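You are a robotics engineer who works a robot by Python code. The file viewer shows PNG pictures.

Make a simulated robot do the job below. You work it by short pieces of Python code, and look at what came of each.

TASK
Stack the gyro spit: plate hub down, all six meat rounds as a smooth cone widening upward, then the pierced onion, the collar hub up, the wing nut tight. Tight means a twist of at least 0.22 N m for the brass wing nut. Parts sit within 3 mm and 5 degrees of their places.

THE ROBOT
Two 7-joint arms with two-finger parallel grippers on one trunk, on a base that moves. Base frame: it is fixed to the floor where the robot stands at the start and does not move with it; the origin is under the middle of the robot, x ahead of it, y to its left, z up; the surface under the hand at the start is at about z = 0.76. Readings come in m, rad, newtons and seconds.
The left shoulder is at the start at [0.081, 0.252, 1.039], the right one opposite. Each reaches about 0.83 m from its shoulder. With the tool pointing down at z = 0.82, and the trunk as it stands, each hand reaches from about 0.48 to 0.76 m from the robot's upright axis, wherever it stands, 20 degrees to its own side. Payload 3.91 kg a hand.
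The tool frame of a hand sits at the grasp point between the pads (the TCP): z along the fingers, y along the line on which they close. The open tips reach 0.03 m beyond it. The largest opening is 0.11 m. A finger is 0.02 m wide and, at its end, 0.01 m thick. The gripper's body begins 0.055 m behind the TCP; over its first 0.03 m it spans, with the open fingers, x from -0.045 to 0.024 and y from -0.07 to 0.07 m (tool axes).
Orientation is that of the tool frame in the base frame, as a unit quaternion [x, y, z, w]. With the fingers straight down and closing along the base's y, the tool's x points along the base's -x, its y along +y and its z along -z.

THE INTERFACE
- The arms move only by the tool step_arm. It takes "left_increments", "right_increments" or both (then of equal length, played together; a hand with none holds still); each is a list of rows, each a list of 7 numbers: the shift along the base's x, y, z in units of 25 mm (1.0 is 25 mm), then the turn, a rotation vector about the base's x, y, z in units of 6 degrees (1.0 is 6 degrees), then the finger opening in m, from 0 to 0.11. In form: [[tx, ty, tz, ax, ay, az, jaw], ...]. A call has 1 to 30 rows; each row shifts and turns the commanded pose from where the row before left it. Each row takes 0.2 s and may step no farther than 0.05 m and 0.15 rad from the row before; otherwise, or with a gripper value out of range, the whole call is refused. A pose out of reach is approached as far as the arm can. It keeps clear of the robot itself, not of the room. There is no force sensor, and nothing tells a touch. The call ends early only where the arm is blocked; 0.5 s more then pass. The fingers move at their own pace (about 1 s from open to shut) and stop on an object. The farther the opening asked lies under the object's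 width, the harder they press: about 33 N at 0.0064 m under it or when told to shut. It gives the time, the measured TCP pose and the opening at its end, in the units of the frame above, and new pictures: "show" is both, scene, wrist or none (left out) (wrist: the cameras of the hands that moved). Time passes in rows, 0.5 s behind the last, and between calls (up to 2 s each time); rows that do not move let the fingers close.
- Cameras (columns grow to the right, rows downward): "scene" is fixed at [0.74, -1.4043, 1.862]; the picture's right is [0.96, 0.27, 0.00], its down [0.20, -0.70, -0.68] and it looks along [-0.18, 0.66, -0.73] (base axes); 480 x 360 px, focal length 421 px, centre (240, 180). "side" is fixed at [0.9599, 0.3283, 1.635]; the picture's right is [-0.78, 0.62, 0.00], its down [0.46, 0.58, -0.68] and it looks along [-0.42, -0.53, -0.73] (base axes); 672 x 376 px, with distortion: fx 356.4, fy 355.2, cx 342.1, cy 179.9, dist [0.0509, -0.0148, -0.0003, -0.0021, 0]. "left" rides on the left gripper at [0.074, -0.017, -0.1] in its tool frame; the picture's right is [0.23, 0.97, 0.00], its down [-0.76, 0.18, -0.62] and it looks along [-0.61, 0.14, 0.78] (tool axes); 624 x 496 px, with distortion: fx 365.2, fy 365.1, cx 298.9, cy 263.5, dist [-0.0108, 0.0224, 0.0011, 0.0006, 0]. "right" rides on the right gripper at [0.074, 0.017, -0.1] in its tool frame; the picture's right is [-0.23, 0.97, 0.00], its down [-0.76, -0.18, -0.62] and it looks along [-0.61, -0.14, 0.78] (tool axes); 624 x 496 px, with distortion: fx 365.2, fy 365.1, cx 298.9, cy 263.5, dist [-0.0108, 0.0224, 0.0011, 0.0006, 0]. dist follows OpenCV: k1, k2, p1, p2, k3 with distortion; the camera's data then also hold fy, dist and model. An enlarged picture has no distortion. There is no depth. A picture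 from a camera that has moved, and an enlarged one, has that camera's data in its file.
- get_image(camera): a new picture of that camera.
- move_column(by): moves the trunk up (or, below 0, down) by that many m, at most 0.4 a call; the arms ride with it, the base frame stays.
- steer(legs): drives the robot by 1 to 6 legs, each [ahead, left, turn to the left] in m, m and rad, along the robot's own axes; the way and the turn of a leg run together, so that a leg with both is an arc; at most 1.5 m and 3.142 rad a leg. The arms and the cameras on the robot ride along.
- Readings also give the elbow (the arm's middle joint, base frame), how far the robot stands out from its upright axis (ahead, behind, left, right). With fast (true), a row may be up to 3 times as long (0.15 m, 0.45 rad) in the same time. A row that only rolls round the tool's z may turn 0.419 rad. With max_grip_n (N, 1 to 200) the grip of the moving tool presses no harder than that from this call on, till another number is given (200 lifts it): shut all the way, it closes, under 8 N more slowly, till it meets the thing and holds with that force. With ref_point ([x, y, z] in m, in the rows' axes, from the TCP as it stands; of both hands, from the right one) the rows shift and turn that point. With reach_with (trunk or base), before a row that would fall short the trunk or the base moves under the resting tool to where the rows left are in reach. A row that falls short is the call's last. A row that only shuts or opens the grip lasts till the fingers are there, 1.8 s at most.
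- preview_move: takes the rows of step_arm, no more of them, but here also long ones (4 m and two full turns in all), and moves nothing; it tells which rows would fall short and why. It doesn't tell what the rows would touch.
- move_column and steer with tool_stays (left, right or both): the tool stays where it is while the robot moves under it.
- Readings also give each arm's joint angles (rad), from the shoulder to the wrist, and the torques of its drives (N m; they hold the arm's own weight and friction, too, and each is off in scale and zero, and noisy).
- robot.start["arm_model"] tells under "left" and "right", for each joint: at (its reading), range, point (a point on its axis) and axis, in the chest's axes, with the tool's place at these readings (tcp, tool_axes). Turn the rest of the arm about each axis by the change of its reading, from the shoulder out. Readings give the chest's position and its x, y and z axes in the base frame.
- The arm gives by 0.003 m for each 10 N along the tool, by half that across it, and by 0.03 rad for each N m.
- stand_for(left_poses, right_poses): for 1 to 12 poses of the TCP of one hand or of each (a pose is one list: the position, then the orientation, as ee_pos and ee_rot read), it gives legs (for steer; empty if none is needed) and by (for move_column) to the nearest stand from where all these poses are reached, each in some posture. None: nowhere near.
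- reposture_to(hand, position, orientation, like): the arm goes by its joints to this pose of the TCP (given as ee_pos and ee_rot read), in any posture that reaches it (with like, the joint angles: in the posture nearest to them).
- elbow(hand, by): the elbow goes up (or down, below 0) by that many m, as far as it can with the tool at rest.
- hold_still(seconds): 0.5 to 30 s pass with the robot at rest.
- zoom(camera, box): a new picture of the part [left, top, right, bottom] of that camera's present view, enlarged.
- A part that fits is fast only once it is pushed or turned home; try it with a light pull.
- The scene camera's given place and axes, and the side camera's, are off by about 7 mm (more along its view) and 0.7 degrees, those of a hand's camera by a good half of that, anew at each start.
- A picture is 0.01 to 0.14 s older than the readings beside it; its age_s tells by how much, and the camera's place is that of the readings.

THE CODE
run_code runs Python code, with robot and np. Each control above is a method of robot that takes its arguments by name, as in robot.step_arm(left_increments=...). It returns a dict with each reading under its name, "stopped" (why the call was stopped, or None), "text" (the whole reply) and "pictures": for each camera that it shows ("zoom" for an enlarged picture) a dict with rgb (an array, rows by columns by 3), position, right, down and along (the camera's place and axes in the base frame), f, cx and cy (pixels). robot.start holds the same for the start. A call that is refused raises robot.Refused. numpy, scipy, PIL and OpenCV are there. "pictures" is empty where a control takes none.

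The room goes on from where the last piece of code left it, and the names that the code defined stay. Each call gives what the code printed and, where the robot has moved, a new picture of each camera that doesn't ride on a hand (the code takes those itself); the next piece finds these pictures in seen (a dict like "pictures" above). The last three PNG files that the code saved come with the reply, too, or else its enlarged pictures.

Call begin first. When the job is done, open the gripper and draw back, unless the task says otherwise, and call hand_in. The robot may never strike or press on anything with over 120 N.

Request:
begin()

```text
The code runs in /workdir/runs/start0.
time: 0.0
left_ee_pos: [0.4239, -0.0831, 1.0702]
left_ee_rot: [0.0, 1.0, 0.0, 0.0]
left_finger_gap: 0.1102
left_joint angles: [2.473, -0.059, -1.246, 1.4, -1.293, 1.913, -1.583]
left_joint torques: [18.11, 4.48, 10.06, -2.76, -0.11, 0.18, 0.09]
left_elbow: [0.3946, 0.2058, 1.1521]
right_ee_pos: [0.3612, -0.3972, 1.0939]
right_ee_rot: [0.0, 1.0, 0.0, 0.0]
right_finger_gap: 0.1097
right_joint angles: [0.641, 2.056, 0.433, 1.99, 2.224, -1.766, 0.581]
right_joint torques: [5.78, 10.1, 6.21, -3.52, -0.12, 0.02, 0.04]
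right_elbow: [0.0982, -0.5367, 1.2046]
trunk travel left (down, up): [-0.3, 0.214]
robot x, y, heading: [0.0041, -0.0017, 0.001]
stands out: [0.481, 0.316, 0.31, 0.62]
chest position: [0.0637, 0.0005, 1.049]
chest axes: [[0.8328, 0.0, -0.5536], [0.0, 1.0, 0.0], [0.5536, 0.0, 0.8328]]
at 0 s; pictures: scene, side
```

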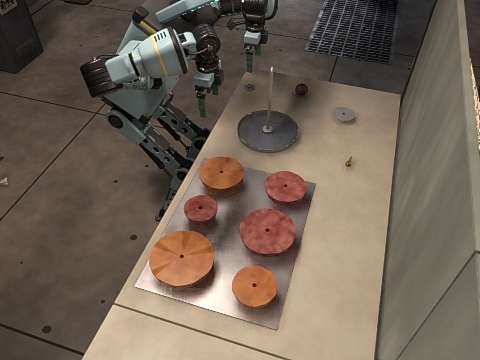

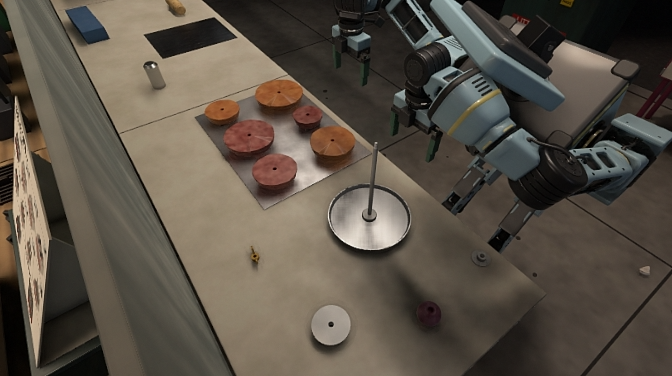

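```python
from PIL import Image
import json
print({k:v for k,v in robot.start.items() if k not in ('pictures','text')})
for k,p in robot.start['pictures'].items(): print(k,{a:b for a,b in p.items() if a!='rgb'})
def save(rgb,n): Image.fromarray(np.asarray(rgb).astype(np.uint8)).save(n)
def zoom(c,box,n):
    r=robot.zoom(camera=c,box=box); p=r['pictures']['zoom']; save(p['rgb'],n); return p
z1=zoom('side',[190,70,390,220],'a.png')
z2=zoom('side',[230,120,510,360],'b.png')
z3=zoom('scene',[220,50,380,180],'c.png')
print({a:b for a,b in z1.items() if a!='rgb'}, z1['rgb'].shape)
```

```text
{'stopped': None, 'time': 0.0, 'left_ee_pos': [0.4239, -0.0831, 1.0702], 'left_ee_rot': [0.0, 1.0, 0.0, 0.0], 'left_finger_gap': 0.1102, 'left_joint angles': [2.473, -0.059, -1.246, 1.4, -1.293, 1.913, -1.583], 'left_joint torques': [18.11, 4.48, 10.06, -2.76, -0.11, 0.18, 0.09], 'left_elbow': [0.3946, 0.2058, 1.1521], 'right_ee_pos': [0.3612, -0.3972, 1.0939], 'right_ee_rot': [0.0, 1.0, 0.0, 0.0], 'right_finger_gap': 0.1097, 'right_joint angles': [0.641, 2.056, 0.433, 1.99, 2.224, -1.766, 0.581], 'right_joint torques': [5.78, 10.1, 6.21, -3.52, -0.12, 0.02, 0.04], 'right_elbow': [0.0982, -0.5367, 1.2046], 'trunk travel left (down, up)': [-0.3, 0.214], 'robot x, y, heading': [0.0041, -0.0017, 0.001], 'stands out': [0.481, 0.316, 0.31, 0.62], 'chest position': [0.0637, 0.0005, 1.049], 'chest axes': [[0.8328, 0.0, -0.5536], [0.0, 1.0, 0.0], [0.5536, 0.0, 0.8328]], 'arm_model': {'left': {'at': [2.474, -0.05864, -1.24599, 1.39958, -1.29399, 1.91201, -1.58301], 'range': [[-1.15192, 2.96706], [-0.40143, 2.56563], [-2.56563, 2.56563], [0.03491, 2.51327], [-2.86234, 2.86234], [-2.00713, 2.00713], [-3.00197, 3.00197]], 'point': [[0.02, 0.182, 0.0], [0.02, 0.252, 0.0], [0.0817, 0.2461, 0.0783], [0.2171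, 0.2041, 0.2655], [0.2196, 0.1146, 0.3159], [0.1829, -0.0822, 0.3755], [0.2134, -0.0823, 0.3297]], 'axis': [[0.0, -1.0, 0.0], [-0.7853, 0.0, 0.6191], [-0.618, 0.0586, -0.784], [0.7327, -0.3186, -0.6014], [0.1756, 0.9422, -0.2852], [0.8328, 0.0123, 0.5535], [-0.5535, 0.0, 0.8328]], 'slides': [False, False, False, False, False, False, False], 'tcp': [0.2881, -0.0823, 0.2173], 'tool_axes': [[-0.8328, -0.0001, -0.5535], [-0.0001, 1.0, -0.0001], [0.5535, 0.0, -0.8328]]}, 'right': {'at': [0.64071, 2.05652, 0.43302, 1.98915, 2.2239, -1.76558, 0.5805], 'range': [[-1.15192, 2.96706], [-0.40143, 2.56563], [-2.56563, 2.56563], [0.03491, 2.51327], [-2.86234, 2.86234], [-2.00713, 2.00713], [-3.00197, 3.00197]], 'point': [[0.02, -0.182, 0.0], [0.02, -0.252, 0.0], [-0.0079, -0.3403, 0.0374], [-0.0577, -0.5404, 0.1498], [-0.0026, -0.5094, 0.2308], [0.1177, -0.3969, 0.3594], [0.1481, -0.3969, 0.3136]], 'axis': [[0.0, -1.0, 0.0], [-0.8017, 0.0, -0.5978], [-0.2791, -0.8843, 0.3743], [-0.8162, 0.4238, 0.3927], [0.5756, 0.5383, 0.6156], [0.4567, -0.8361, 0.3041], [0.5541, -0.0001, -0.8325]], 'slides': [False, False, False, False, False, False, False], 'tcp': [0.2229, -0.3969, 0.2012], 'tool_axes': [[-0.8325, -0.0003, -0.5541], [-0.0002, 1.0, -0.0002], [0.5541, -0.0001, -0.8325]]}}}
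scene {'position': array([ 0.74  , -1.4043,  1.862 ]), 'right': array([0.9635, 0.2676, 0.    ]), 'down': array([ 0.1956, -0.7042, -0.6826]), 'along': array([-0.1827,  0.6577, -0.7308]), 'f': 421.4, 'cx': 240.0, 'cy': 180.0, 'age_s': 0.071}
right {'position': array([ 0.2875, -0.3804,  1.1953]), 'right': array([ 2.261e-01,  9.741e-01, -6.000e-04]), 'down': array([ 0.7615, -0.1764,  0.6238]), 'along': array([ 0.6075, -0.1415, -0.7816]), 'f': 365.2, 'cx': 298.9, 'cy': 263.5, 'fy': 365.1, 'dist': array([-0.0108,  0.0224,  0.0011,  0.0006,  0.    ]), 'model': 'radial', 'age_s': 0.032}
left {'position': array([ 0.349 , -0.0989,  1.1712]), 'right': array([-0.2287,  0.9735, -0.0018]), 'down': array([0.7625, 0.1803, 0.6214]), 'along': array([ 0.6053,  0.1406, -0.7835]), 'f': 365.2, 'cx': 298.9, 'cy': 263.5, 'fy': 365.1, 'dist': array([-0.0108,  0.0224,  0.0011,  0.0006,  0.    ]), 'model': 'radial', 'age_s': 0.021}
side {'position': array([0.9599, 0.3283, 1.635 ]), 'right': array([-0.7829,  0.6221,  0.    ]), 'down': array([ 0.457 ,  0.5751, -0.6785]), 'along': array([-0.4221, -0.5312, -0.7346]), 'f': 356.4, 'cx': 342.1, 'cy': 179.9, 'fy': 355.2, 'dist': array([ 0.0509, -0.0148, -0.0003, -0.0021,  0.    ]), 'model': 'radial', 'age_s': 0.096}
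{'position': array([0.9599, 0.3283, 1.635 ]), 'right': array([-0.7829,  0.6221,  0.    ]), 'down': array([ 0.457 ,  0.5751, -0.6785]), 'along': array([-0.4221, -0.5312, -0.7346]), 'f': 897.7, 'cx': 464.9, 'cy': 276.2, 'age_s': 0.096} (378, 672, 3)
at 0 s; pictures: a.png, b.png, c.png
```

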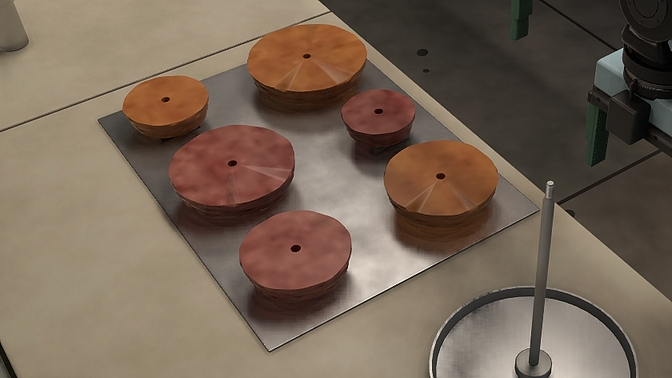

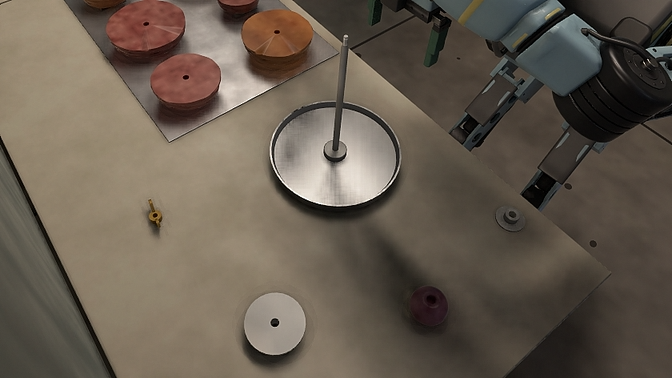

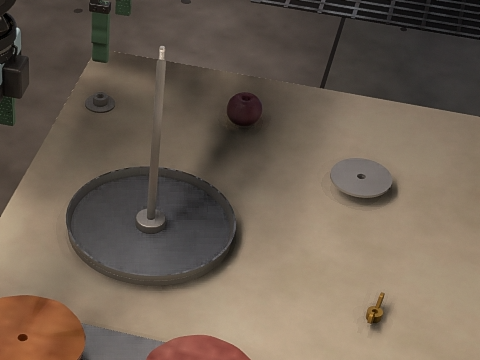

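```python
import cv2
from scipy.spatial.transform import Rotation as Rot
def ray(p,u,v):
    if 'dist' in p and p.get('dist') is not None:
        K=np.array([[p['f'],0,p['cx']],[0,p.get('fy',p['f']),p['cy']],[0,0,1.]])
        x,y=cv2.undistortPoints(np.array([[[u,v]]],float),K,np.array(p['dist'],float))[0,0]
    else:
        x,y=(u-p['cx'])/p['f'],(v-p['cy'])/p['f']
    d=x*np.array(p['right'])+y*np.array(p['down'])+np.array(p['along'])
    return np.array(p['position'],float),d/np.linalg.norm(d)
def onz(p,u,v,z):
    o,d=ray(p,u,v); return o+d*(z-o[2])/d[2]
def proj(p,X):
    X=np.atleast_2d(X)-np.array(p['position'])
    c=np.stack([X@np.array(p['right']),X@np.array(p['down']),X@np.array(p['along'])],1)
    K=np.array([[p['f'],0,p['cx']],[0,p.get('fy',p['f']),p['cy']],[0,0,1.]])
    dist=np.array(p['dist'],float) if p.get('dist') is not None else np.zeros(5)
    return cv2.projectPoints(c,np.zeros(3),np.zeros(3),K,dist)[0][:,0]
def tri(obs):
    A=np.zeros((3,3));b=np.zeros(3);rs=[]
    for p,u,v in obs:
        o,d=ray(p,u,v);M=np.eye(3)-np.outer(d,d);A+=M;b+=M@o;rs.append((o,M))
    X=np.linalg.solve(A,b)
    return X,[np.linalg.norm(M@(X-o)) for o,M in rs]
def montage(ims,n,cols=2):
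    ims=[np.asarray(i) for i in ims]
    h=max(i.shape[0] for i in ims);w=max(i.shape[1] for i in ims)
    rows=(len(ims)+cols-1)//cols
    M=np.zeros((h*rows,w*cols,3),np.uint8)
    for k,i in enumerate(ims): M[(k//cols)*h:(k//cols)*h+i.shape[0],(k%cols)*w:(k%cols)*w+i.shape[1]]=i
    save(M,n)
def Z(c,box): return robot.zoom(camera=c,box=box)['pictures']['zoom']
zs=[Z('side',[230,235,290,275]),Z('side',[290,295,370,355]),Z('side',[400,290,460,335]),Z('side',[455,240,510,275])]
montage([z['rgb'] for z in zs],'a.png')
zs2=[Z('scene',[325,145,375,180]),Z('scene',[320,95,370,130]),Z('scene',[280,75,325,105]),Z('scene',[230,72,270,102])]
montage([z['rgb'] for z in zs2],'b.png')
z=Z('scene',[130,140,340,330]);save(z['rgb'],'c.png')
S=robot.start['pictures']
for n,a,b in [('top',(271.5,67),(376,143)),('hub',(267.5,128.5),(369.5,213)),('plate',(343.5,113.5),(331,324.5)),('onion',(302,85),(429,309)),('collar',(249.3,85.5),(481,256)),('nut',(348.5,163),(254.5,257)),
  ('r1',(200.5,208),(307,114.5)),('r2',(254.5,285),(222,109)),('r3',(286,186),(274.5,168.5)),('r4',(221.5,171.5),(332.5,140)),('r5',(267.5,230),(248.5,135)),('r6',(181.5,256.5),(279,92))]:
    print(n,*tri([(S['scene'],*a),(S['side'],*b)]))
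```

```text
top [ 0.49594954 -0.13051253  1.06028133] [np.float64(0.005367760085053579), np.float64(0.005367760085053512)]
hub [ 0.49528783 -0.13105713  0.78191141] [np.float64(0.004973872198026579), np.float64(0.004973872198026596)]
plate [0.77881517 0.05618546 0.77202858] [np.float64(0.0016036696434011785), np.float64(0.0016036696434009946)]
onion [0.57999333 0.17971449 0.79567221] [np.float64(0.0029346581600089502), np.float64(0.0029346581600089437)]
collar [0.34450598 0.16148763 0.7645688 ] [np.float64(0.005451245099938238), np.float64(0.005451245099938426)]
nut [ 0.82935532 -0.22474403  0.76337359] [np.float64(0.0004564959740234672), np.float64(0.0004564959740234778)]
r1 [ 0.38534138 -0.61100365  0.81303478] [np.float64(0.0031517035374107653), np.float64(0.0031517035374107713)]
r2 [ 0.62033327 -0.83338134  0.81670091] [np.float64(0.002721072070813431), np.float64(0.002721072070813445)]
r3 [ 0.63027598 -0.4424384   0.81125727] [np.float64(0.003741334809857418), np.float64(0.003741334809857544)]
r4 [ 0.40032451 -0.43555152  0.81265116] [np.float64(0.004529002591163569), np.float64(0.004529002591163481)]
r5 [ 0.61366315 -0.63999831  0.81395139] [np.float64(0.0016221664652358448), np.float64(0.001622166465235616)]
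r6 [ 0.39178231 -0.79940292  0.81551156] [np.float64(0.004102152292405313), np.float64(0.004102152292405423)]
at 0 s; pictures: a.png, b.png, c.png
```

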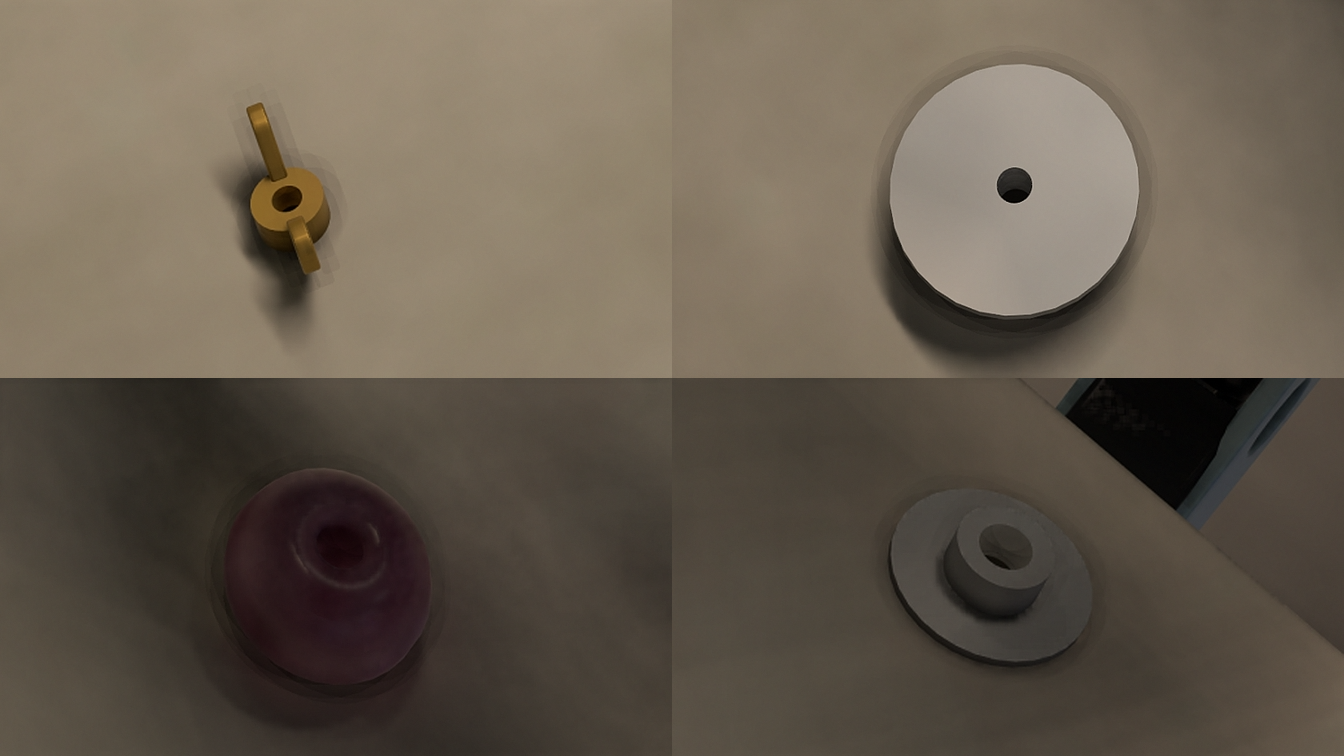

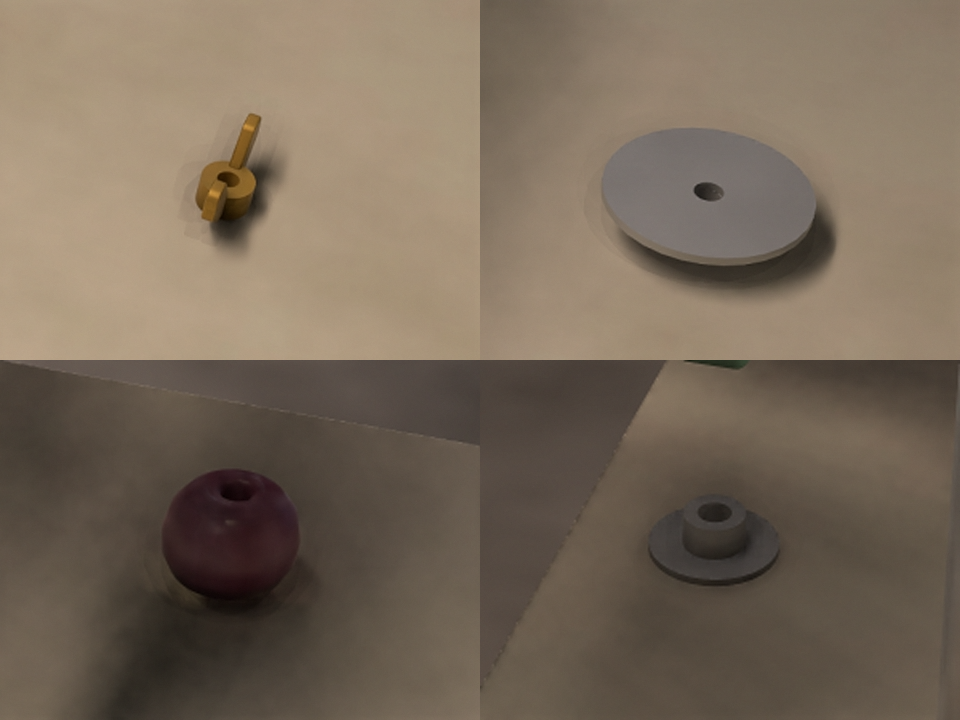

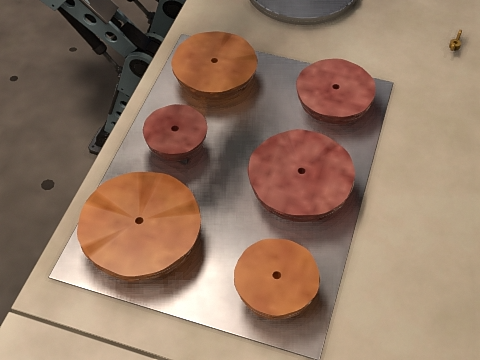

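```python
def G(c): return robot.get_image(camera=c)['pictures'][c]
pl=G('left');pr=G('right')
montage([pl['rgb'],pr['rgb']],'a.png')
zs=[Z('side',[195,90,250,130]),Z('side',[245,72,315,120]),Z('side',[285,98,335,135]),Z('side',[300,120,365,170]),Z('side',[215,112,285,165]),Z('side',[242,147,307,197])]
montage([z['rgb'] for z in zs],'b.png')
```

```text
at 0 s; pictures: a.png, b.png
```

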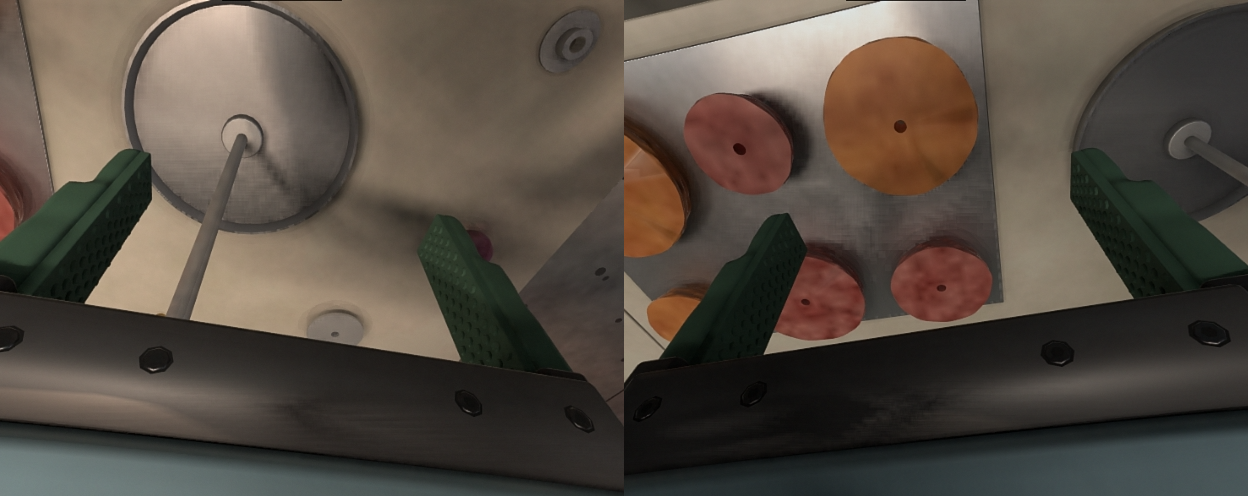

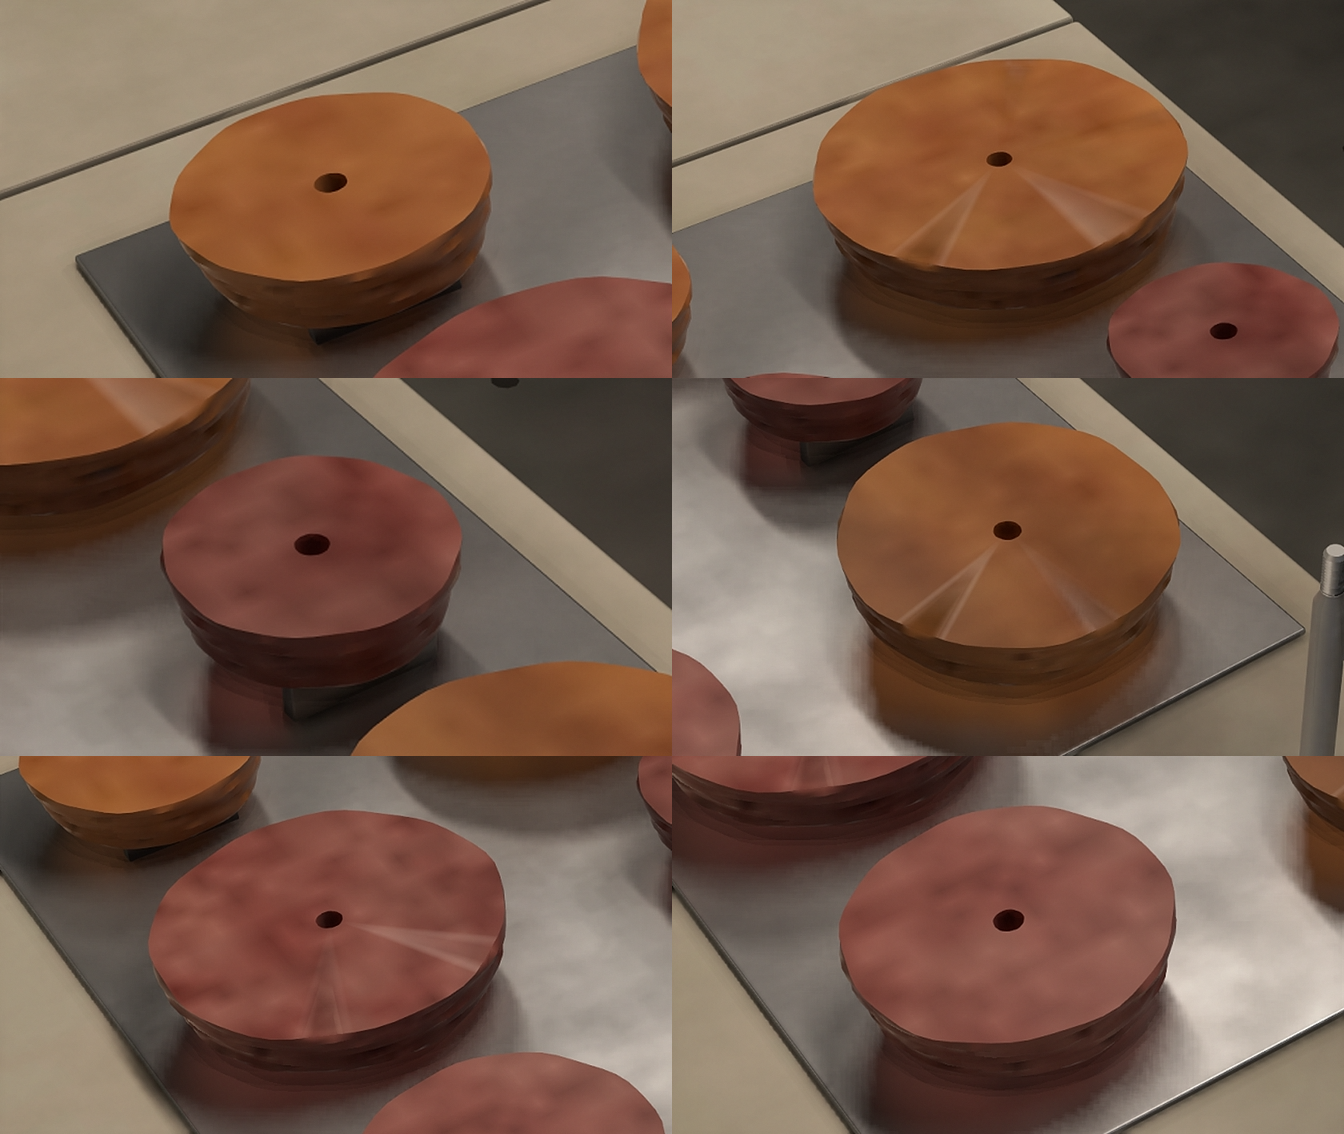

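```python
st=dict(robot.start)
def upd(r):
    global st
    if 'left_ee_pos' in r: st=r
    if r.get('stopped'): print('STOPPED:',r['stopped'])
    return r
def pose(h,r=None):
    r=r or st
    return np.array(r[h+'_ee_pos'],float),Rot.from_quat(r[h+'_ee_rot'])
jaw={'left':0.11,'right':0.11}
def ori(az,pitch,roll=0):
    # tool z points to azimuth az (deg), pitched down by pitch; camera (tool +x) on the upper side
    a,p=np.radians([az,pitch])
    z=np.array([np.cos(a)*np.cos(p),np.sin(a)*np.cos(p),-np.sin(p)])
    x=np.array([np.cos(a)*np.sin(p),np.sin(a)*np.sin(p),np.cos(p)])
    return Rot.from_matrix(np.stack([x,np.cross(z,x),z],1))*Rot.from_euler('z',roll,degrees=True)
def mkrows(dp,dr,n,j,smooth=True):
    s=np.linspace(0,1,n+1)
    if smooth and n>=4:
        w=np.minimum(1,np.minimum(np.arange(n)+0.7,np.arange(n)[::-1]+0.7)/min(3,n/2)); w/=w.sum()
    else: w=np.ones(n)/n
    return [[*(np.array(dp)*k/0.025),*(np.array(dr)*k/np.radians(6)),j] for k in w]
def rel(L=None,R=None,v=0.025,w=0.1,n=None,show=None,preview=False,**kw):
    # L,R = (dp,dr)
    d={h:x for h,x in (('left',L),('right',R)) if x is not None}
    if n is None:
        n=max(max(np.linalg.norm(x[0])/v,np.linalg.norm(x[1])/w) for x in d.values())
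        n=int(np.ceil(n)); n=max(1,n+(2 if n>=2 else 0))
    rows={h+'_increments':mkrows(x[0],x[1],n,jaw[h]) for h,x in d.items()}
    if preview:
        if n>30: rows={h+'_increments':mkrows(x[0],x[1],30,jaw[h]) for h,x in d.items()}
        return robot.preview_move(**rows)
    for i in range(0,n,30):
        a={k:[[float(t) for t in row] for row in x[i:i+30]] for k,x in rows.items()}
        if show: a['show']=show
        r=upd(robot.step_arm(**a,**kw))
        if r.get('stopped'): break
    return r
def delta(h,p=None,R=None):
    p0,R0=pose(h)
    return (np.zeros(3) if p is None else np.array(p)-p0, np.zeros(3) if R is None else (R*R0.inv()).as_rotvec())
def go(L=None,R=None,**kw):
    return rel(delta('left',*L) if L else None,delta('right',*R) if R else None,**kw)
def rep():
    for h in('left','right'):
        p,R=pose(h);M=R.as_matrix()
        print(h,p,'z',M[:,2].round(3),'x',M[:,0].round(3),'gap',st[h+'_finger_gap'],'q',st[h+'_joint angles'],'tq',st[h+'_joint torques'],'el',st[h+'_elbow'])
    print('t',st['time'],'base',st['robot x, y, heading'],'chest',st['chest position'],st['stands out'])
np.set_printoptions(precision=4,suppress=True,linewidth=160)
O=np.zeros(3)
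r=rel(L=([-0.02,0.12,0.05],O)); print(r['text']); rep()
# round outlines from the scene zoom
for n,c,e in [('r1',(175,128),[(143,129),(208,129)]),('r2',(277,275),[(234,277),(320,277)]),('r3',(336,87),[(296,87),(376,87)]),('r4',(214,60),[(172,62),(258,62)]),('r5',(301,171),[(248,173),(355,173)]),('r6',(139,221),[(78,223),(201,223)])]:
    print(n,onz(z,*c,0.813),np.linalg.norm(onz(z,*e[0],0.813)-onz(z,*e[1],0.813)))
```

```text
time: 0.7
left_ee_pos: [0.4237, -0.0746, 1.0751]
left_ee_rot: [0.0, 1.0, 0.0, 0.0]
left_finger_gap: 0.1102
left_joint angles: [2.459, -0.047, -1.218, 1.419, -1.306, 1.937, -1.573]
left_joint torques: [18.94, 4.32, 10.19, -3.02, 0.04, 0.28, 0.07]
left_elbow: [0.396, 0.2067, 1.1488]
left hand out of reach, approached as far as the arm can: row 2 (row 2: the arm would meet the robot's body; short by 0.012 m and 0.0 rad)
right_ee_pos: [0.3613, -0.3972, 1.094]
right_ee_rot: [0.0, 1.0, 0.0, 0.0]
right_finger_gap: 0.1097
right_joint angles: [0.641, 2.056, 0.433, 1.988, 2.224, -1.766, 0.579]
right_joint torques: [5.99, 10.39, 6.14, -3.61, -0.12, 0.05, 0.04]
right_elbow: [0.0982, -0.5367, 1.2046]
left joints allow a turn about the tool's z of: [1.396, 0.0]
trunk travel left (down, up): [-0.3, 0.214]
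robot x, y, heading: [0.0041, -0.0017, 0.001]
stands out: [0.482, 0.316, 0.312, 0.62]
chest position: [0.0638, 0.0006, 1.0488]
chest axes: [[0.8327, 0.0, -0.5538], [0.0, 1.0, -0.0001], [0.5538, 0.0001, 0.8327]]
left [ 0.4237 -0.0746  1.0751] z [ 0.  0. -1.] x [-1.  0.  0.] gap 0.1102 q [2.459, -0.047, -1.218, 1.419, -1.306, 1.937, -1.573] tq [18.94, 4.32, 10.19, -3.02, 0.04, 0.28, 0.07] el [0.396, 0.2067, 1.1488]
right [ 0.3613 -0.3972  1.094 ] z [ 0.  0. -1.] x [-1.  0.  0.] gap 0.1097 q [0.641, 2.056, 0.433, 1.988, 2.224, -1.766, 0.579] tq [5.99, 10.39, 6.14, -3.61, -0.12, 0.05, 0.04] el [0.0982, -0.5367, 1.2046]
t 0.7 base [0.0041, -0.0017, 0.001] chest [0.0638, 0.0006, 1.0488] [0.482, 0.316, 0.312, 0.62]
r1 [ 0.3885 -0.6106  0.813 ] 0.1100107594517968
r2 [ 0.6228 -0.8325  0.813 ] 0.12515282006575684
r3 [ 0.6329 -0.4454  0.813 ] 0.1419646726169998
r4 [ 0.4045 -0.4395  0.813 ] 0.15714877136517566
r5 [ 0.6144 -0.641   0.813 ] 0.17272451169979122
r6 [ 0.3959 -0.7999  0.813 ] 0.18864443957713645
at 1 s; pictures: scene, side
```

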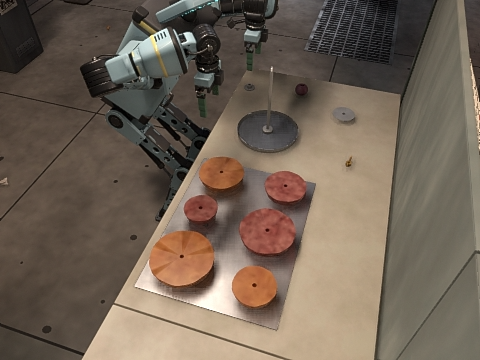

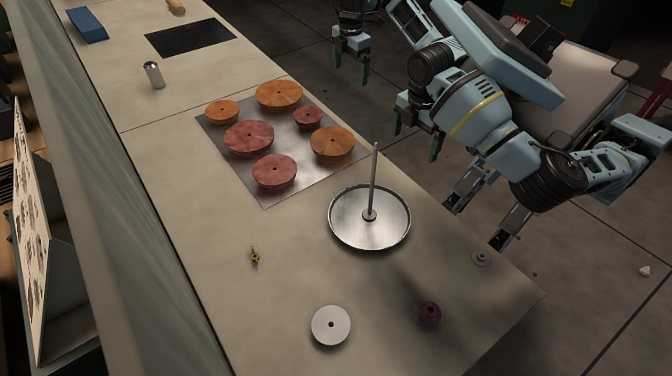

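```python
from scipy.optimize import least_squares
AM=robot.start['arm_model']
def fkc(h,q):
    m=AM[h];R=np.eye(3);t=np.zeros(3);pts=[];axs=[]
    for i in range(7):
        a=np.array(m['axis'][i]);a=a/np.linalg.norm(a);p=np.array(m['point'][i])
        pts.append(R@p+t);axs.append(R@a)
        Ri=Rot.from_rotvec(a*(q[i]-m['at'][i])).as_matrix()
        t=t+R@(p-Ri@p);R=R@Ri
    return R@np.array(m['tcp'])+t,R@np.array(m['tool_axes']).T,np.array(pts),np.array(axs)
def chest(r=None):
    r=r or st
    return np.array(r['chest position']),np.array(r['chest axes']).T
def fk(h,q,ch=None):
    c,C=ch or chest();p,R,pts,axs=fkc(h,q)
    return c+C@p,C@R,pts@C.T+c,axs@C.T
for h in('left','right'):
    p,R,pts,_=fk(h,st[h+'_joint angles']);print(p,pose(h)[0]);print(R);print(pts)
def ik(h,p,R,q0,ch=None,reg=0.02,qref=None):
    rg=np.array(AM[h]['range']);mid=rg.mean(1);half=(rg[:,1]-rg[:,0])/2
    def f(q):
        pp,RR,_,_=fk(h,q,ch)
        e=((q-mid)/half)**3 if qref is None else q-qref
        return np.r_[(pp-p)*10,Rot.from_matrix(RR@R.as_matrix().T).as_rotvec()*2,reg*e]
    s=least_squares(f,np.clip(q0,rg[:,0]+1e-3,rg[:,1]-1e-3),bounds=(rg[:,0],rg[:,1]),max_nfev=60)
    return s.x,np.linalg.norm(s.fun[:6]),np.min(np.minimum(s.x-rg[:,0],rg[:,1]-s.x))
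def iks(h,p,R,ch=None,N=25):
    rg=np.array(AM[h]['range']);out=[];rs=np.random.RandomState(0)
    for i in range(N):
        q,e,m=ik(h,np.array(p),R,rs.uniform(rg[:,0],rg[:,1]),ch)
        if e<0.01 and not any(np.abs(q-o[0]).max()<0.3 for o in out): out.append((q,m,fk(h,q,ch)[2][3]))
    return sorted(out,key=lambda o:-o[1])
for h,p,R in [('left',[0.5,0.07,1.1],ori(-90,40)),('left',[0.5,0.07,0.83],ori(-90,40)),('right',[0.5,-0.07,1.1],ori(90,40)),('right',[0.5,-0.07,0.83],ori(90,40))]:
    print(h,p)
    for o in iks(h,p,R): print('   ',o[0].round(2),round(o[1],2),o[2].round(2))
```

```text
[ 0.4231 -0.0751  1.0732] [ 0.4237 -0.0746  1.0751]
[[-1.      0.0006  0.0008]
 [ 0.0006  1.      0.0001]
 [-0.0008  0.     -1.    ]]
[[ 0.0805  0.1826  1.0377]
 [ 0.0805  0.2526  1.0377]
 [ 0.1757  0.2479  1.0673]
 [ 0.3935  0.2089  1.1459]
 [ 0.4226  0.12    1.1884]
 [ 0.4229 -0.0751  1.2632]
 [ 0.423  -0.0752  1.2082]]
[ 0.3609 -0.3965  1.0931] [ 0.3613 -0.3972  1.094 ]
[[-1.0001 -0.0009  0.0007]
 [-0.001   1.      0.0007]
 [-0.0007  0.0007 -1.0001]]
[[ 0.0805 -0.1814  1.0377]
 [ 0.0805 -0.2514  1.0377]
 [ 0.0779 -0.3397  1.0843]
 [ 0.0987 -0.5399  1.2054]
 [ 0.1894 -0.509   1.2424]
 [ 0.3609 -0.3967  1.2831]
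 [ 0.3608 -0.3966  1.2282]]
left [0.5, 0.07, 1.1]
    [ 2.19  0.67 -1.05  1.74 -1.08  1.3  -0.41] 0.7 [0.36 0.44 1.06]
    [ 2.22  0.68 -1.09  1.74  2.09 -1.28  2.72] 0.28 [0.35 0.44 1.07]
    [-0.49  2.4   1.46  1.74  2.47 -1.01  2.47] 0.17 [0.32 0.46 1.16]
    [-0.39  2.41  1.33  1.74 -0.56  0.96 -0.75] 0.15 [0.31 0.45 1.18]
left [0.5, 0.07, 0.83]
    [ 1.67  0.76 -1.2   1.87 -1.38  0.96 -0.69] 0.65 [0.32 0.46 0.93]
    [ 2.11  0.79 -1.77  1.87 -1.04  0.64 -0.85] 0.65 [0.34 0.47 1.02]
    [ 1.61  0.74 -1.12  1.87  1.71 -1.01  2.47] 0.54 [0.31 0.46 0.91]
    [ 1.36  0.6  -0.77  1.87  1.53 -1.27  2.48] 0.52 [0.3  0.42 0.85]
    [-0.86  2.39  1.15  1.87  2.31 -0.53  2.15] 0.17 [0.34 0.46 1.06]
    [-0.78  2.42  1.04  1.87 -0.68  0.48 -1.11] 0.14 [0.35 0.45 1.08]
right [0.5, -0.07, 1.1]
    [ 2.19  0.67 -1.04  1.74 -1.08  1.3  -0.41] 0.7 [ 0.36 -0.44  1.06]
    [ 2.21  0.68 -1.07  1.74  2.08 -1.29  2.73] 0.28 [ 0.36 -0.44  1.07]
    [-0.49  2.4   1.46  1.74  2.48 -1.01  2.47] 0.17 [ 0.32 -0.45  1.16]
    [-0.39  2.41  1.32  1.74 -0.56  0.96 -0.75] 0.16 [ 0.31 -0.45  1.18]
right [0.5, -0.07, 0.83]
    [ 1.49  0.69 -0.96  1.87 -1.5   1.12 -0.67] 0.65 [ 0.31 -0.45  0.88]
    [ 2.01  0.8  -1.64  1.87 -1.13  0.71 -0.8 ] 0.65 [ 0.33 -0.47  1.  ]
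    [ 1.6   0.74 -1.1   1.87  1.71 -1.02  2.46] 0.54 [ 0.31 -0.46  0.91]
    [ 1.39  0.62 -0.8   1.87  1.56 -1.24  2.48] 0.52 [ 0.3  -0.43  0.86]
    [-0.86  2.39  1.15  1.87  2.32 -0.53  2.14] 0.18 [ 0.34 -0.46  1.06]
    [-0.78  2.42  1.03  1.87 -0.68  0.48 -1.11] 0.14 [ 0.35 -0.45  1.08]
at 1 s; pictures: none, as the robot has not moved
```

```python
r=upd(robot.move_column(by=0.1)); rep(); print(st['chest axes'], st['trunk travel left (down, up)'])
print(go(L=([0.5,0.15,1.18],ori(-90,50)),preview=True)['text'])
print(go(R=([0.5,-0.40,1.18],ori(60,60)),preview=True)['text'])
```

```text
left [ 0.4243 -0.0753  1.1728] z [-0.002  0.    -1.   ] x [-1.     0.     0.002] gap 0.1102 q [2.311, -0.068, -1.18, 1.351, -1.365, 1.984, -1.627] tq [19.42, 3.13, 10.29, -2.29, -0.03, 0.36, 0.06] el [0.3823, 0.2014, 1.2365]
right [ 0.3616 -0.3983  1.1936] z [ 0.  0. -1.] x [-1.  0.  0.] gap 0.1097 q [0.496, 2.142, 0.382, 1.934, 2.255, -1.698, 0.515] tq [6.66, 10.04, 6.43, -4.08, -0.03, -0.05, 0.03] el [0.088, -0.5265, 1.3263]
t 2.5 base [0.0042, -0.0017, 0.001] chest [0.0453, -0.0014, 1.1444] [0.475, 0.291, 0.311, 0.606]
[[0.8921, 0.0001, -0.4519], [0.0, 1.0, 0.0001], [0.4519, -0.0001, 0.8921]] [-0.4, 0.114]
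every row is in reach
every row is in reach
at 2 s; pictures: scene, side
```

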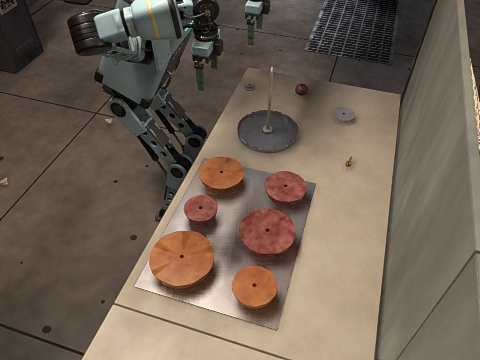

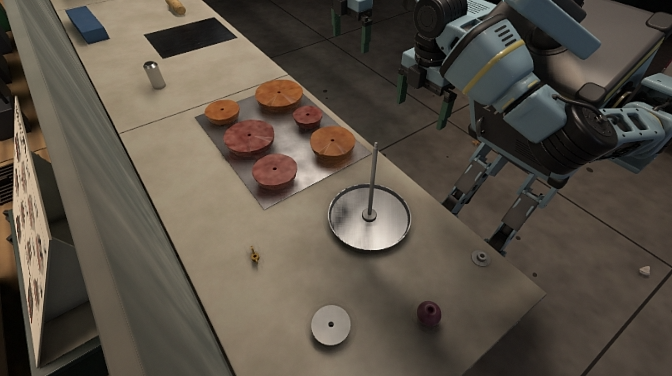

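```python
r=go(L=([0.5,0.15,1.18],ori(-90,50))); print(r['text'][:0]); rep()
R_=ori(70,55);p_=np.array([0.5,-0.40,1.18])
q,e,m=ik('right',p_,R_,np.array([2.19,0.67,-1.05,1.74,-1.08,1.3,-0.41]));print(q,e,m)
try:
    r=upd(robot.reposture_to(hand='right',position=p_.tolist(),orientation=R_.as_quat().tolist(),like=q.tolist()))
except robot.Refused as ex: print('refused',ex)
rep()
pl=G('left');pr=G('right')
montage([pl['rgb'],pr['rgb']],'a.png')
```

```text
left [0.5006 0.1493 1.1827] z [-0.002 -0.641 -0.768] x [ 0.004 -0.768  0.641] gap 0.1102 q [2.272, 0.815, -1.314, 1.66, -0.948, 1.407, -0.606] tq [18.2, -0.11, 11.33, -2.82, 0.39, -0.52, 0.08] el [0.3059, 0.4739, 1.2002]
right [ 0.3609 -0.3975  1.1944] z [ 0.  0. -1.] x [-1.  0.  0.] gap 0.1097 q [0.497, 2.145, 0.384, 1.934, 2.257, -1.698, 0.515] tq [6.0, 10.01, 6.2, -3.82, -0.12, 0.03, 0.04] el [0.0868, -0.5251, 1.3265]
t 6.5 base [0.0041, -0.0017, 0.001] chest [0.045, -0.0012, 1.1442] [0.57, 0.291, 0.549, 0.606]
[ 2.2657  1.2045 -1.2481  1.4876 -1.0519  1.6895 -0.7539] 0.0001678225859647597 0.31762619187474095
left [0.5005 0.149  1.1826] z [-0.004 -0.64  -0.769] x [ 0.001 -0.769  0.64 ] gap 0.1102 q [2.239, 0.817, -1.312, 1.667, -0.96, 1.398, -0.613] tq [19.01, 0.29, 10.88, -2.37, 0.29, -0.52, -0.01] el [0.3022, 0.4729, 1.2028]
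right [ 0.4996 -0.4005  1.1796] z [ 0.194  0.539 -0.82 ] x [0.281 0.77  0.572] gap 0.1097 q [2.122, 1.199, -1.1, 1.497, -1.098, 1.714, -0.744] tq [11.47, -2.28, 7.21, 0.15, 0.26, -0.33, 0.01] el [0.2084, -0.5523, 1.1723]
t 12.9 base [0.0041, -0.0017, 0.001] chest [0.0435, -0.0002, 1.1522] [0.57, 0.288, 0.549, 0.619]
at 13 s; pictures: scene, side, a.png
```

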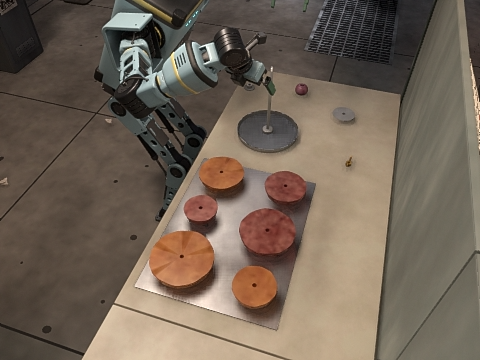

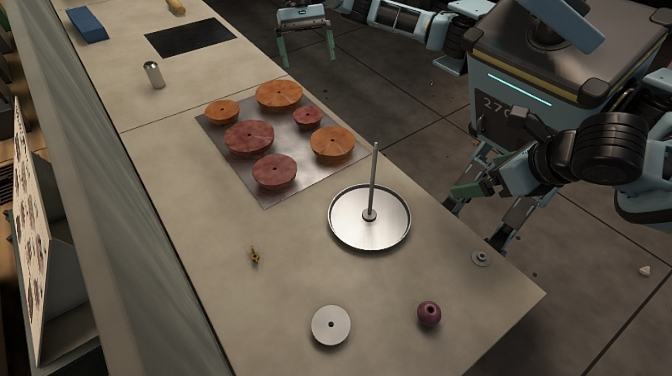

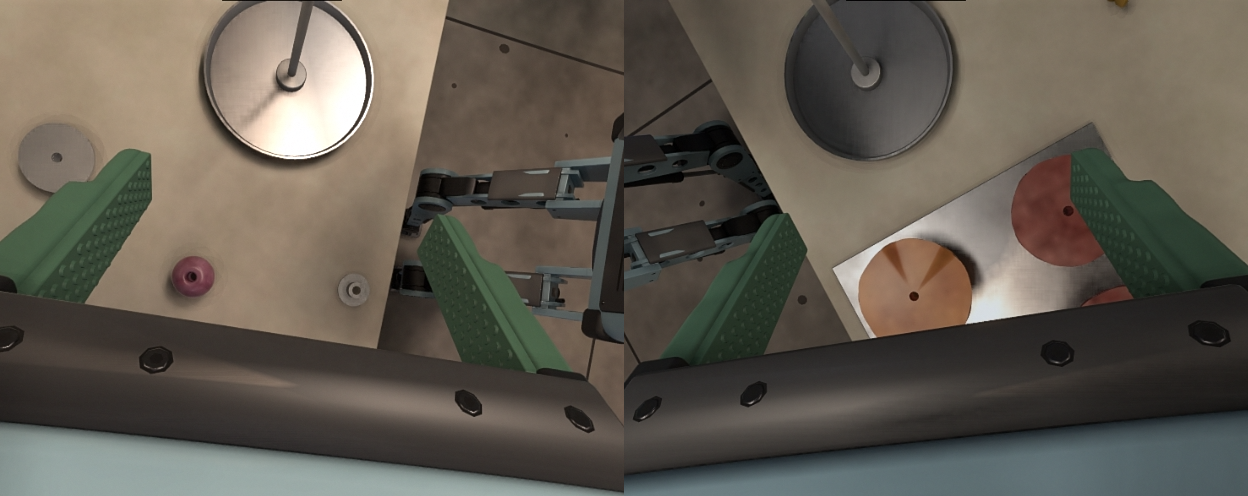

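```python
zs=[Z('side',[430,90,650,215]),Z('side',[345,132,405,170]),Z('side',[330,190,410,235]),Z('side',[250,0,380,75])]
montage([z['rgb'] for z in zs],'a.png')
zs2=[Z('scene',[200,20,300,100]),Z('scene',[230,100,305,156]),Z('scene',[255,60,290,86]),Z('scene',[225,260,285,315])]
montage([z['rgb'] for z in zs2],'b.png')
```

```text
at 13 s; pictures: a.png, b.png
```

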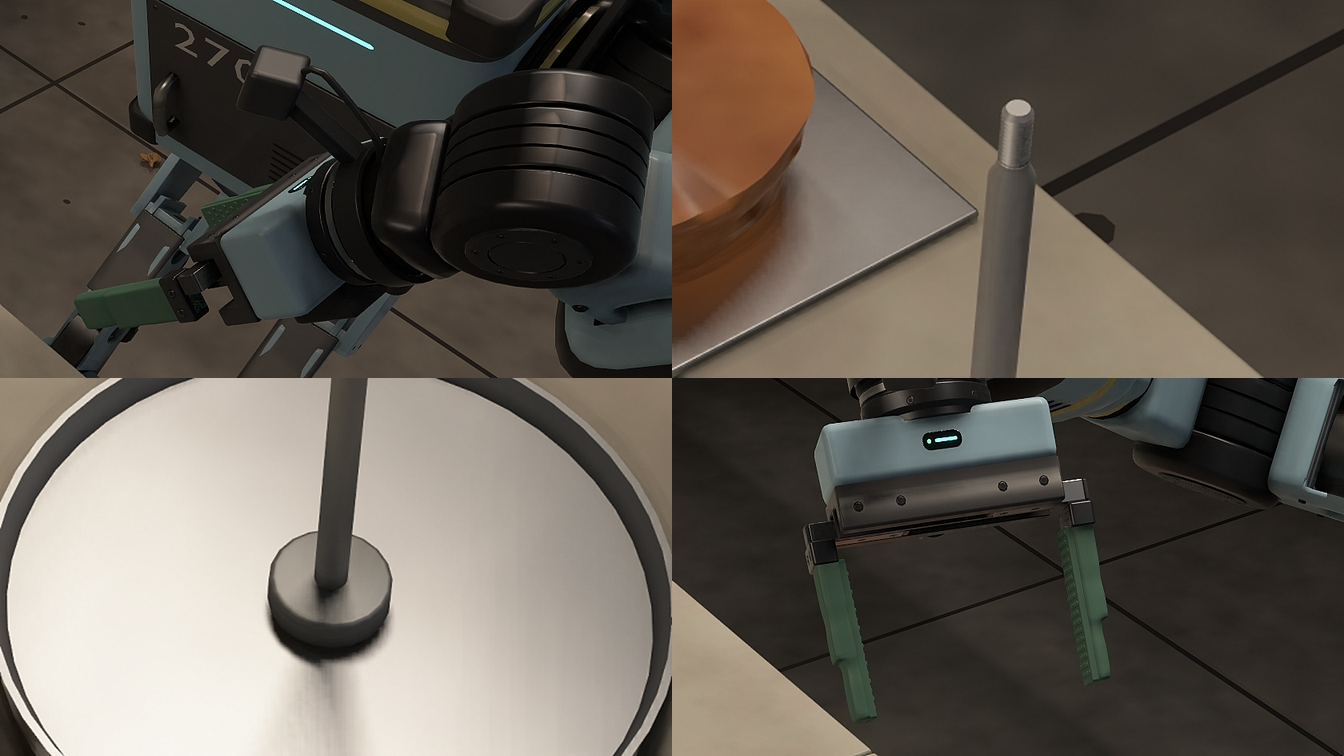

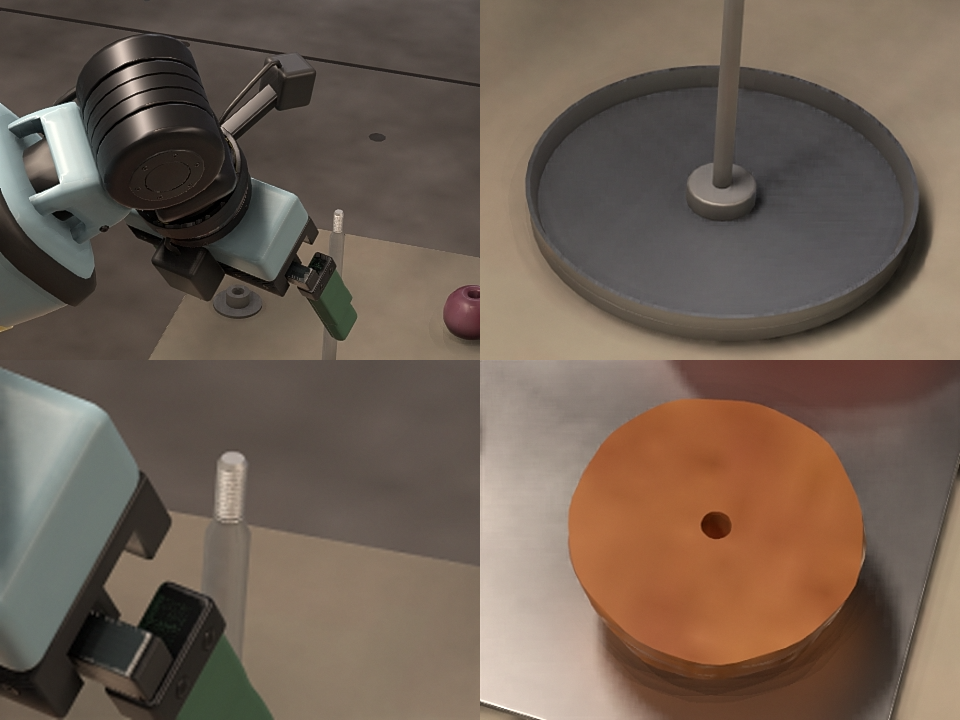

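```python
from scipy import ndimage as ndi
P={'r1':[0.3853,-0.611,0.813],'r2':[0.6203,-0.8334,0.815],'r3':[0.6303,-0.4424,0.812],'r4':[0.4003,-0.4356,0.8126],'r5':[0.6137,-0.640,0.814],'r6':[0.3918,-0.7994,0.8155],
   'plate':[0.7788,0.0562,0.772],'tip':[0.496,-0.1305,1.060],'collar':[0.3445,0.1615,0.768],'nut':[0.8294,-0.2247,0.766]}
P={k:np.array(v) for k,v in P.items()}
RAD={k:0.0068 for k in P};RAD['tip']=0.0033;RAD['nut']=0.004;RAD['plate']=0.0065
SZ={'left':(624,496),'right':(624,496),'scene':(480,360),'side':(672,376)}
COR={}
def corr(p,c):
    if c not in COR: return p
    t,rv=COR[c][:3],COR[c][3:6]
    M=np.stack([p['right'],p['down'],p['along']],1); M=Rot.from_matrix(M).as_matrix()
    M2=M@Rot.from_rotvec(rv).as_matrix();q=dict(p)
    q['position']=np.array(p['position'])+M@t;q['right'],q['down'],q['along']=M2[:,0],M2[:,1],M2[:,2]
    return q
def zoomat(c,p,X,half=None,wm=0.03):
    u,v=proj(corr(p,c),X)[0];W,H=SZ[c]
    d=(np.array(X)-p['position'])@p['along']
    if d<0.03 or not(8<u<W-8 and 8<v<H-8): return None
    hh=half or max(H/12,wm*p['f']/d); hh=min(hh,H/2-1); hw=hh*W/H
    u=np.clip(u,hw,W-hw);v=np.clip(v,hh,H-hh)
    return Z(c,[float(max(0,u-hw)),float(max(0,v-hh)),float(min(W,u+hw)),float(min(H,v+hh))])
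def circ(X,r,n=60):
    a=np.linspace(0,2*np.pi,n,endpoint=False);return np.array(X)+r*np.stack([np.cos(a),np.sin(a),0*a],1)
def findhole(zp,c,X,r,search=0.012,sign=1):
    # match the projected rim (dark inside for sign=1), then refine along normals
    q=corr(zp,c);g=np.log(zp['rgb'].astype(float).sum(2)+20);c0=proj(q,X)[0]
    e=proj(q,circ(X,r))-c0;s=np.linalg.norm(e,axis=1).max()
    g=ndi.gaussian_filter(g,max(0.8,s/25))
    def samp(pts): return ndi.map_coordinates(g,[pts[...,1],pts[...,0]],order=1,mode='nearest')
    Rr=s*search/r;xs=np.arange(-Rr,Rr,max(1,s/10));gr=np.stack(np.meshgrid(xs,xs),-1).reshape(-1,2)+c0
    dd=np.clip(sign*(samp(gr[:,None]+e*1.2)-samp(gr[:,None]+e*0.8)),-0.25,0.25)
    sc=dd.mean(1);cc=gr[sc.argmax()]
    ks=np.linspace(0.7,1.35,53)
    for it in range(2):
        pr=samp(cc+e[:,None]*ks[None,:,None]);d=sign*np.gradient(pr,axis=1);k=ks[d.argmax(1)]
        pts=cc+e*k[:,None];En=np.linalg.pinv(circ(O,1)[:,:2])@e
        Ei=np.linalg.inv(En)
        f=lambda x:np.linalg.norm((pts-x[:2])@Ei,axis=1)-x[2]
        s_=least_squares(f,[*cc,1],loss='cauchy',f_scale=0.02);cc=s_.x[:2]
    inl=(np.abs(s_.fun)<0.05).mean()
    return dict(uv=cc+0.5,score=sc.max(),inl=inl,r=r*s_.x[2],pts=pts,s=s)
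def crop(zp,h,name='',size=160):
    im=zp['rgb'].copy()
    for p_ in h['pts']: cv2.circle(im,tuple(np.round(p_).astype(int)),1,(0,255,0),-1)
    k=size/(h['s']*5);M=np.array([[k,0,size/2-k*h['uv'][0]],[0,k,size/2-k*h['uv'][1]]])
    im=cv2.warpAffine(im,M,(size,size));cv2.putText(im,name,(2,12),0,0.4,(255,255,0),1);return im
OBS=[];crops=[]
def nocam(p): return {k:v for k,v in p.items() if k!='rgb'}
def observe(c,names,search=0.012,tag=None):
    p=G(c);n=0
    for k in names:
        u,v=proj(corr(p,c),P[k])[0]
        if c in('left','right') and v>(290+u*0.14 if c=='left' else 375-u*0.14): continue
        zp=zoomat(c,p,P[k])
        if zp is None: continue
        h=findhole(zp,c,P[k],RAD[k],search,-1 if k=='tip' else 1)
        ok=h['inl']>0.7 and h['score']>0.08
        crops.append(crop(zp,h,f"{len(OBS) if ok else 'X'} {c[:2]} {k} {h['inl']:.2f} {h['r']*2000:.1f}"))
        if ok: OBS.append(dict(c=c,k=k,p=nocam(zp),uv=h['uv'],r=h['r'],tag=tag,tcp=pose(c) if c in jaw else None));n+=1
    return p
for c in ('side','scene','left','right'): observe(c,list(P),0.014,tag=0)
montage(crops,'a.png',8)
for c in('left','right'):
    p=G(c);t,R=pose(c);print(R.inv().apply(p['position']-t),R.inv().apply(p['along']),R.inv().apply(p['right']))
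```

```text
[ 0.0729 -0.0163 -0.1001] [-0.6057  0.1408  0.7832] [0.2282 0.9735 0.0015]
[ 0.0743  0.0167 -0.1011] [-0.6056 -0.1401  0.7833] [-0.2268  0.974  -0.0011]
at 13 s; pictures: a.png
```

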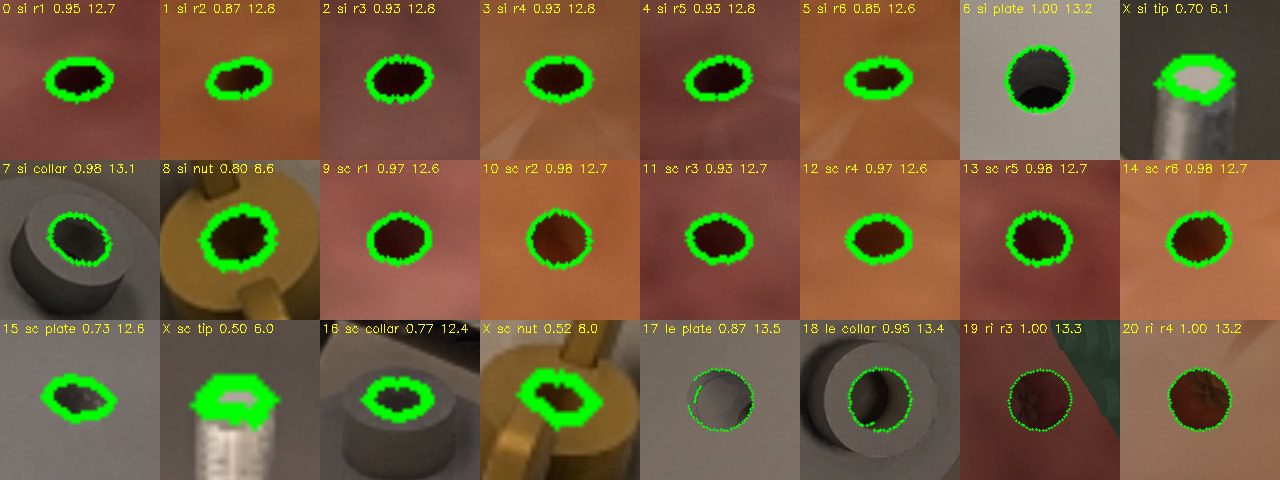

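```python
def safego(L=None,R=None,**kw):
    t=go(L=L,R=R,preview=True,**kw)['text']
    if 'every row is in reach' not in t: print('PREVIEW:',t); return None
    r=go(L=L,R=R,**kw)
    if 'out of reach' in r['text']: print([l for l in r['text'].split('\n') if 'reach' in l])
    return r
r=upd(robot.move_column(by=-0.03))
crops=[];views=[]
for i,(p_,a) in enumerate([([0.52,-0.55,1.05],(60,45,0)),([0.50,-0.68,1.0],(50,35,0)),([0.48,-0.62,1.0],(10,40,0)),([0.50,-0.52,1.0],(-15,45,20)),([0.56,-0.6,0.95],(10,60,-10)),([0.55,-0.55,0.93],(50,35,-20)),([0.45,-0.53,0.92],(75,35,10))]):
    r=safego(R=(p_,ori(*a)))
    if r is None: continue
    p=observe('right',list(P),0.012,tag=len(OBS));views.append(p['rgb']);print(i,pose('right')[0],st['right_joint angles'])
montage(crops,'a.png',8);montage([cv2.resize(v,None,fx=.6,fy=.6) for v in views],'b.png',4)
```

```text
0 [ 0.5188 -0.5493  1.0509] [1.559, 1.276, -0.593, 1.155, -1.162, 1.655, -1.121]
1 [ 0.5008 -0.682   0.998 ] [1.803, 1.131, -0.627, 0.321, -1.309, 1.785, -1.609]
2 [ 0.4805 -0.6196  1.0008] [0.855, 1.939, -0.714, 1.658, -0.614, 0.459, -0.787]
3 [ 0.499  -0.5188  0.9998] [0.22, 2.567, -0.454, 2.061, 0.014, -0.18, -0.18]
4 [ 0.5609 -0.5975  0.9488] [-0.12, 2.206, -0.079, 1.342, -0.393, 0.593, -0.89]
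5 [ 0.5511 -0.5525  0.9316] [-0.546, 1.876, 0.562, 1.14, -0.131, 1.019, -2.025]
6 [ 0.4471 -0.5312  0.9196] [-0.339, 1.738, 0.403, 1.258, -0.314, 1.356, -1.714]
at 31 s; pictures: scene, side, a.png, b.png
```

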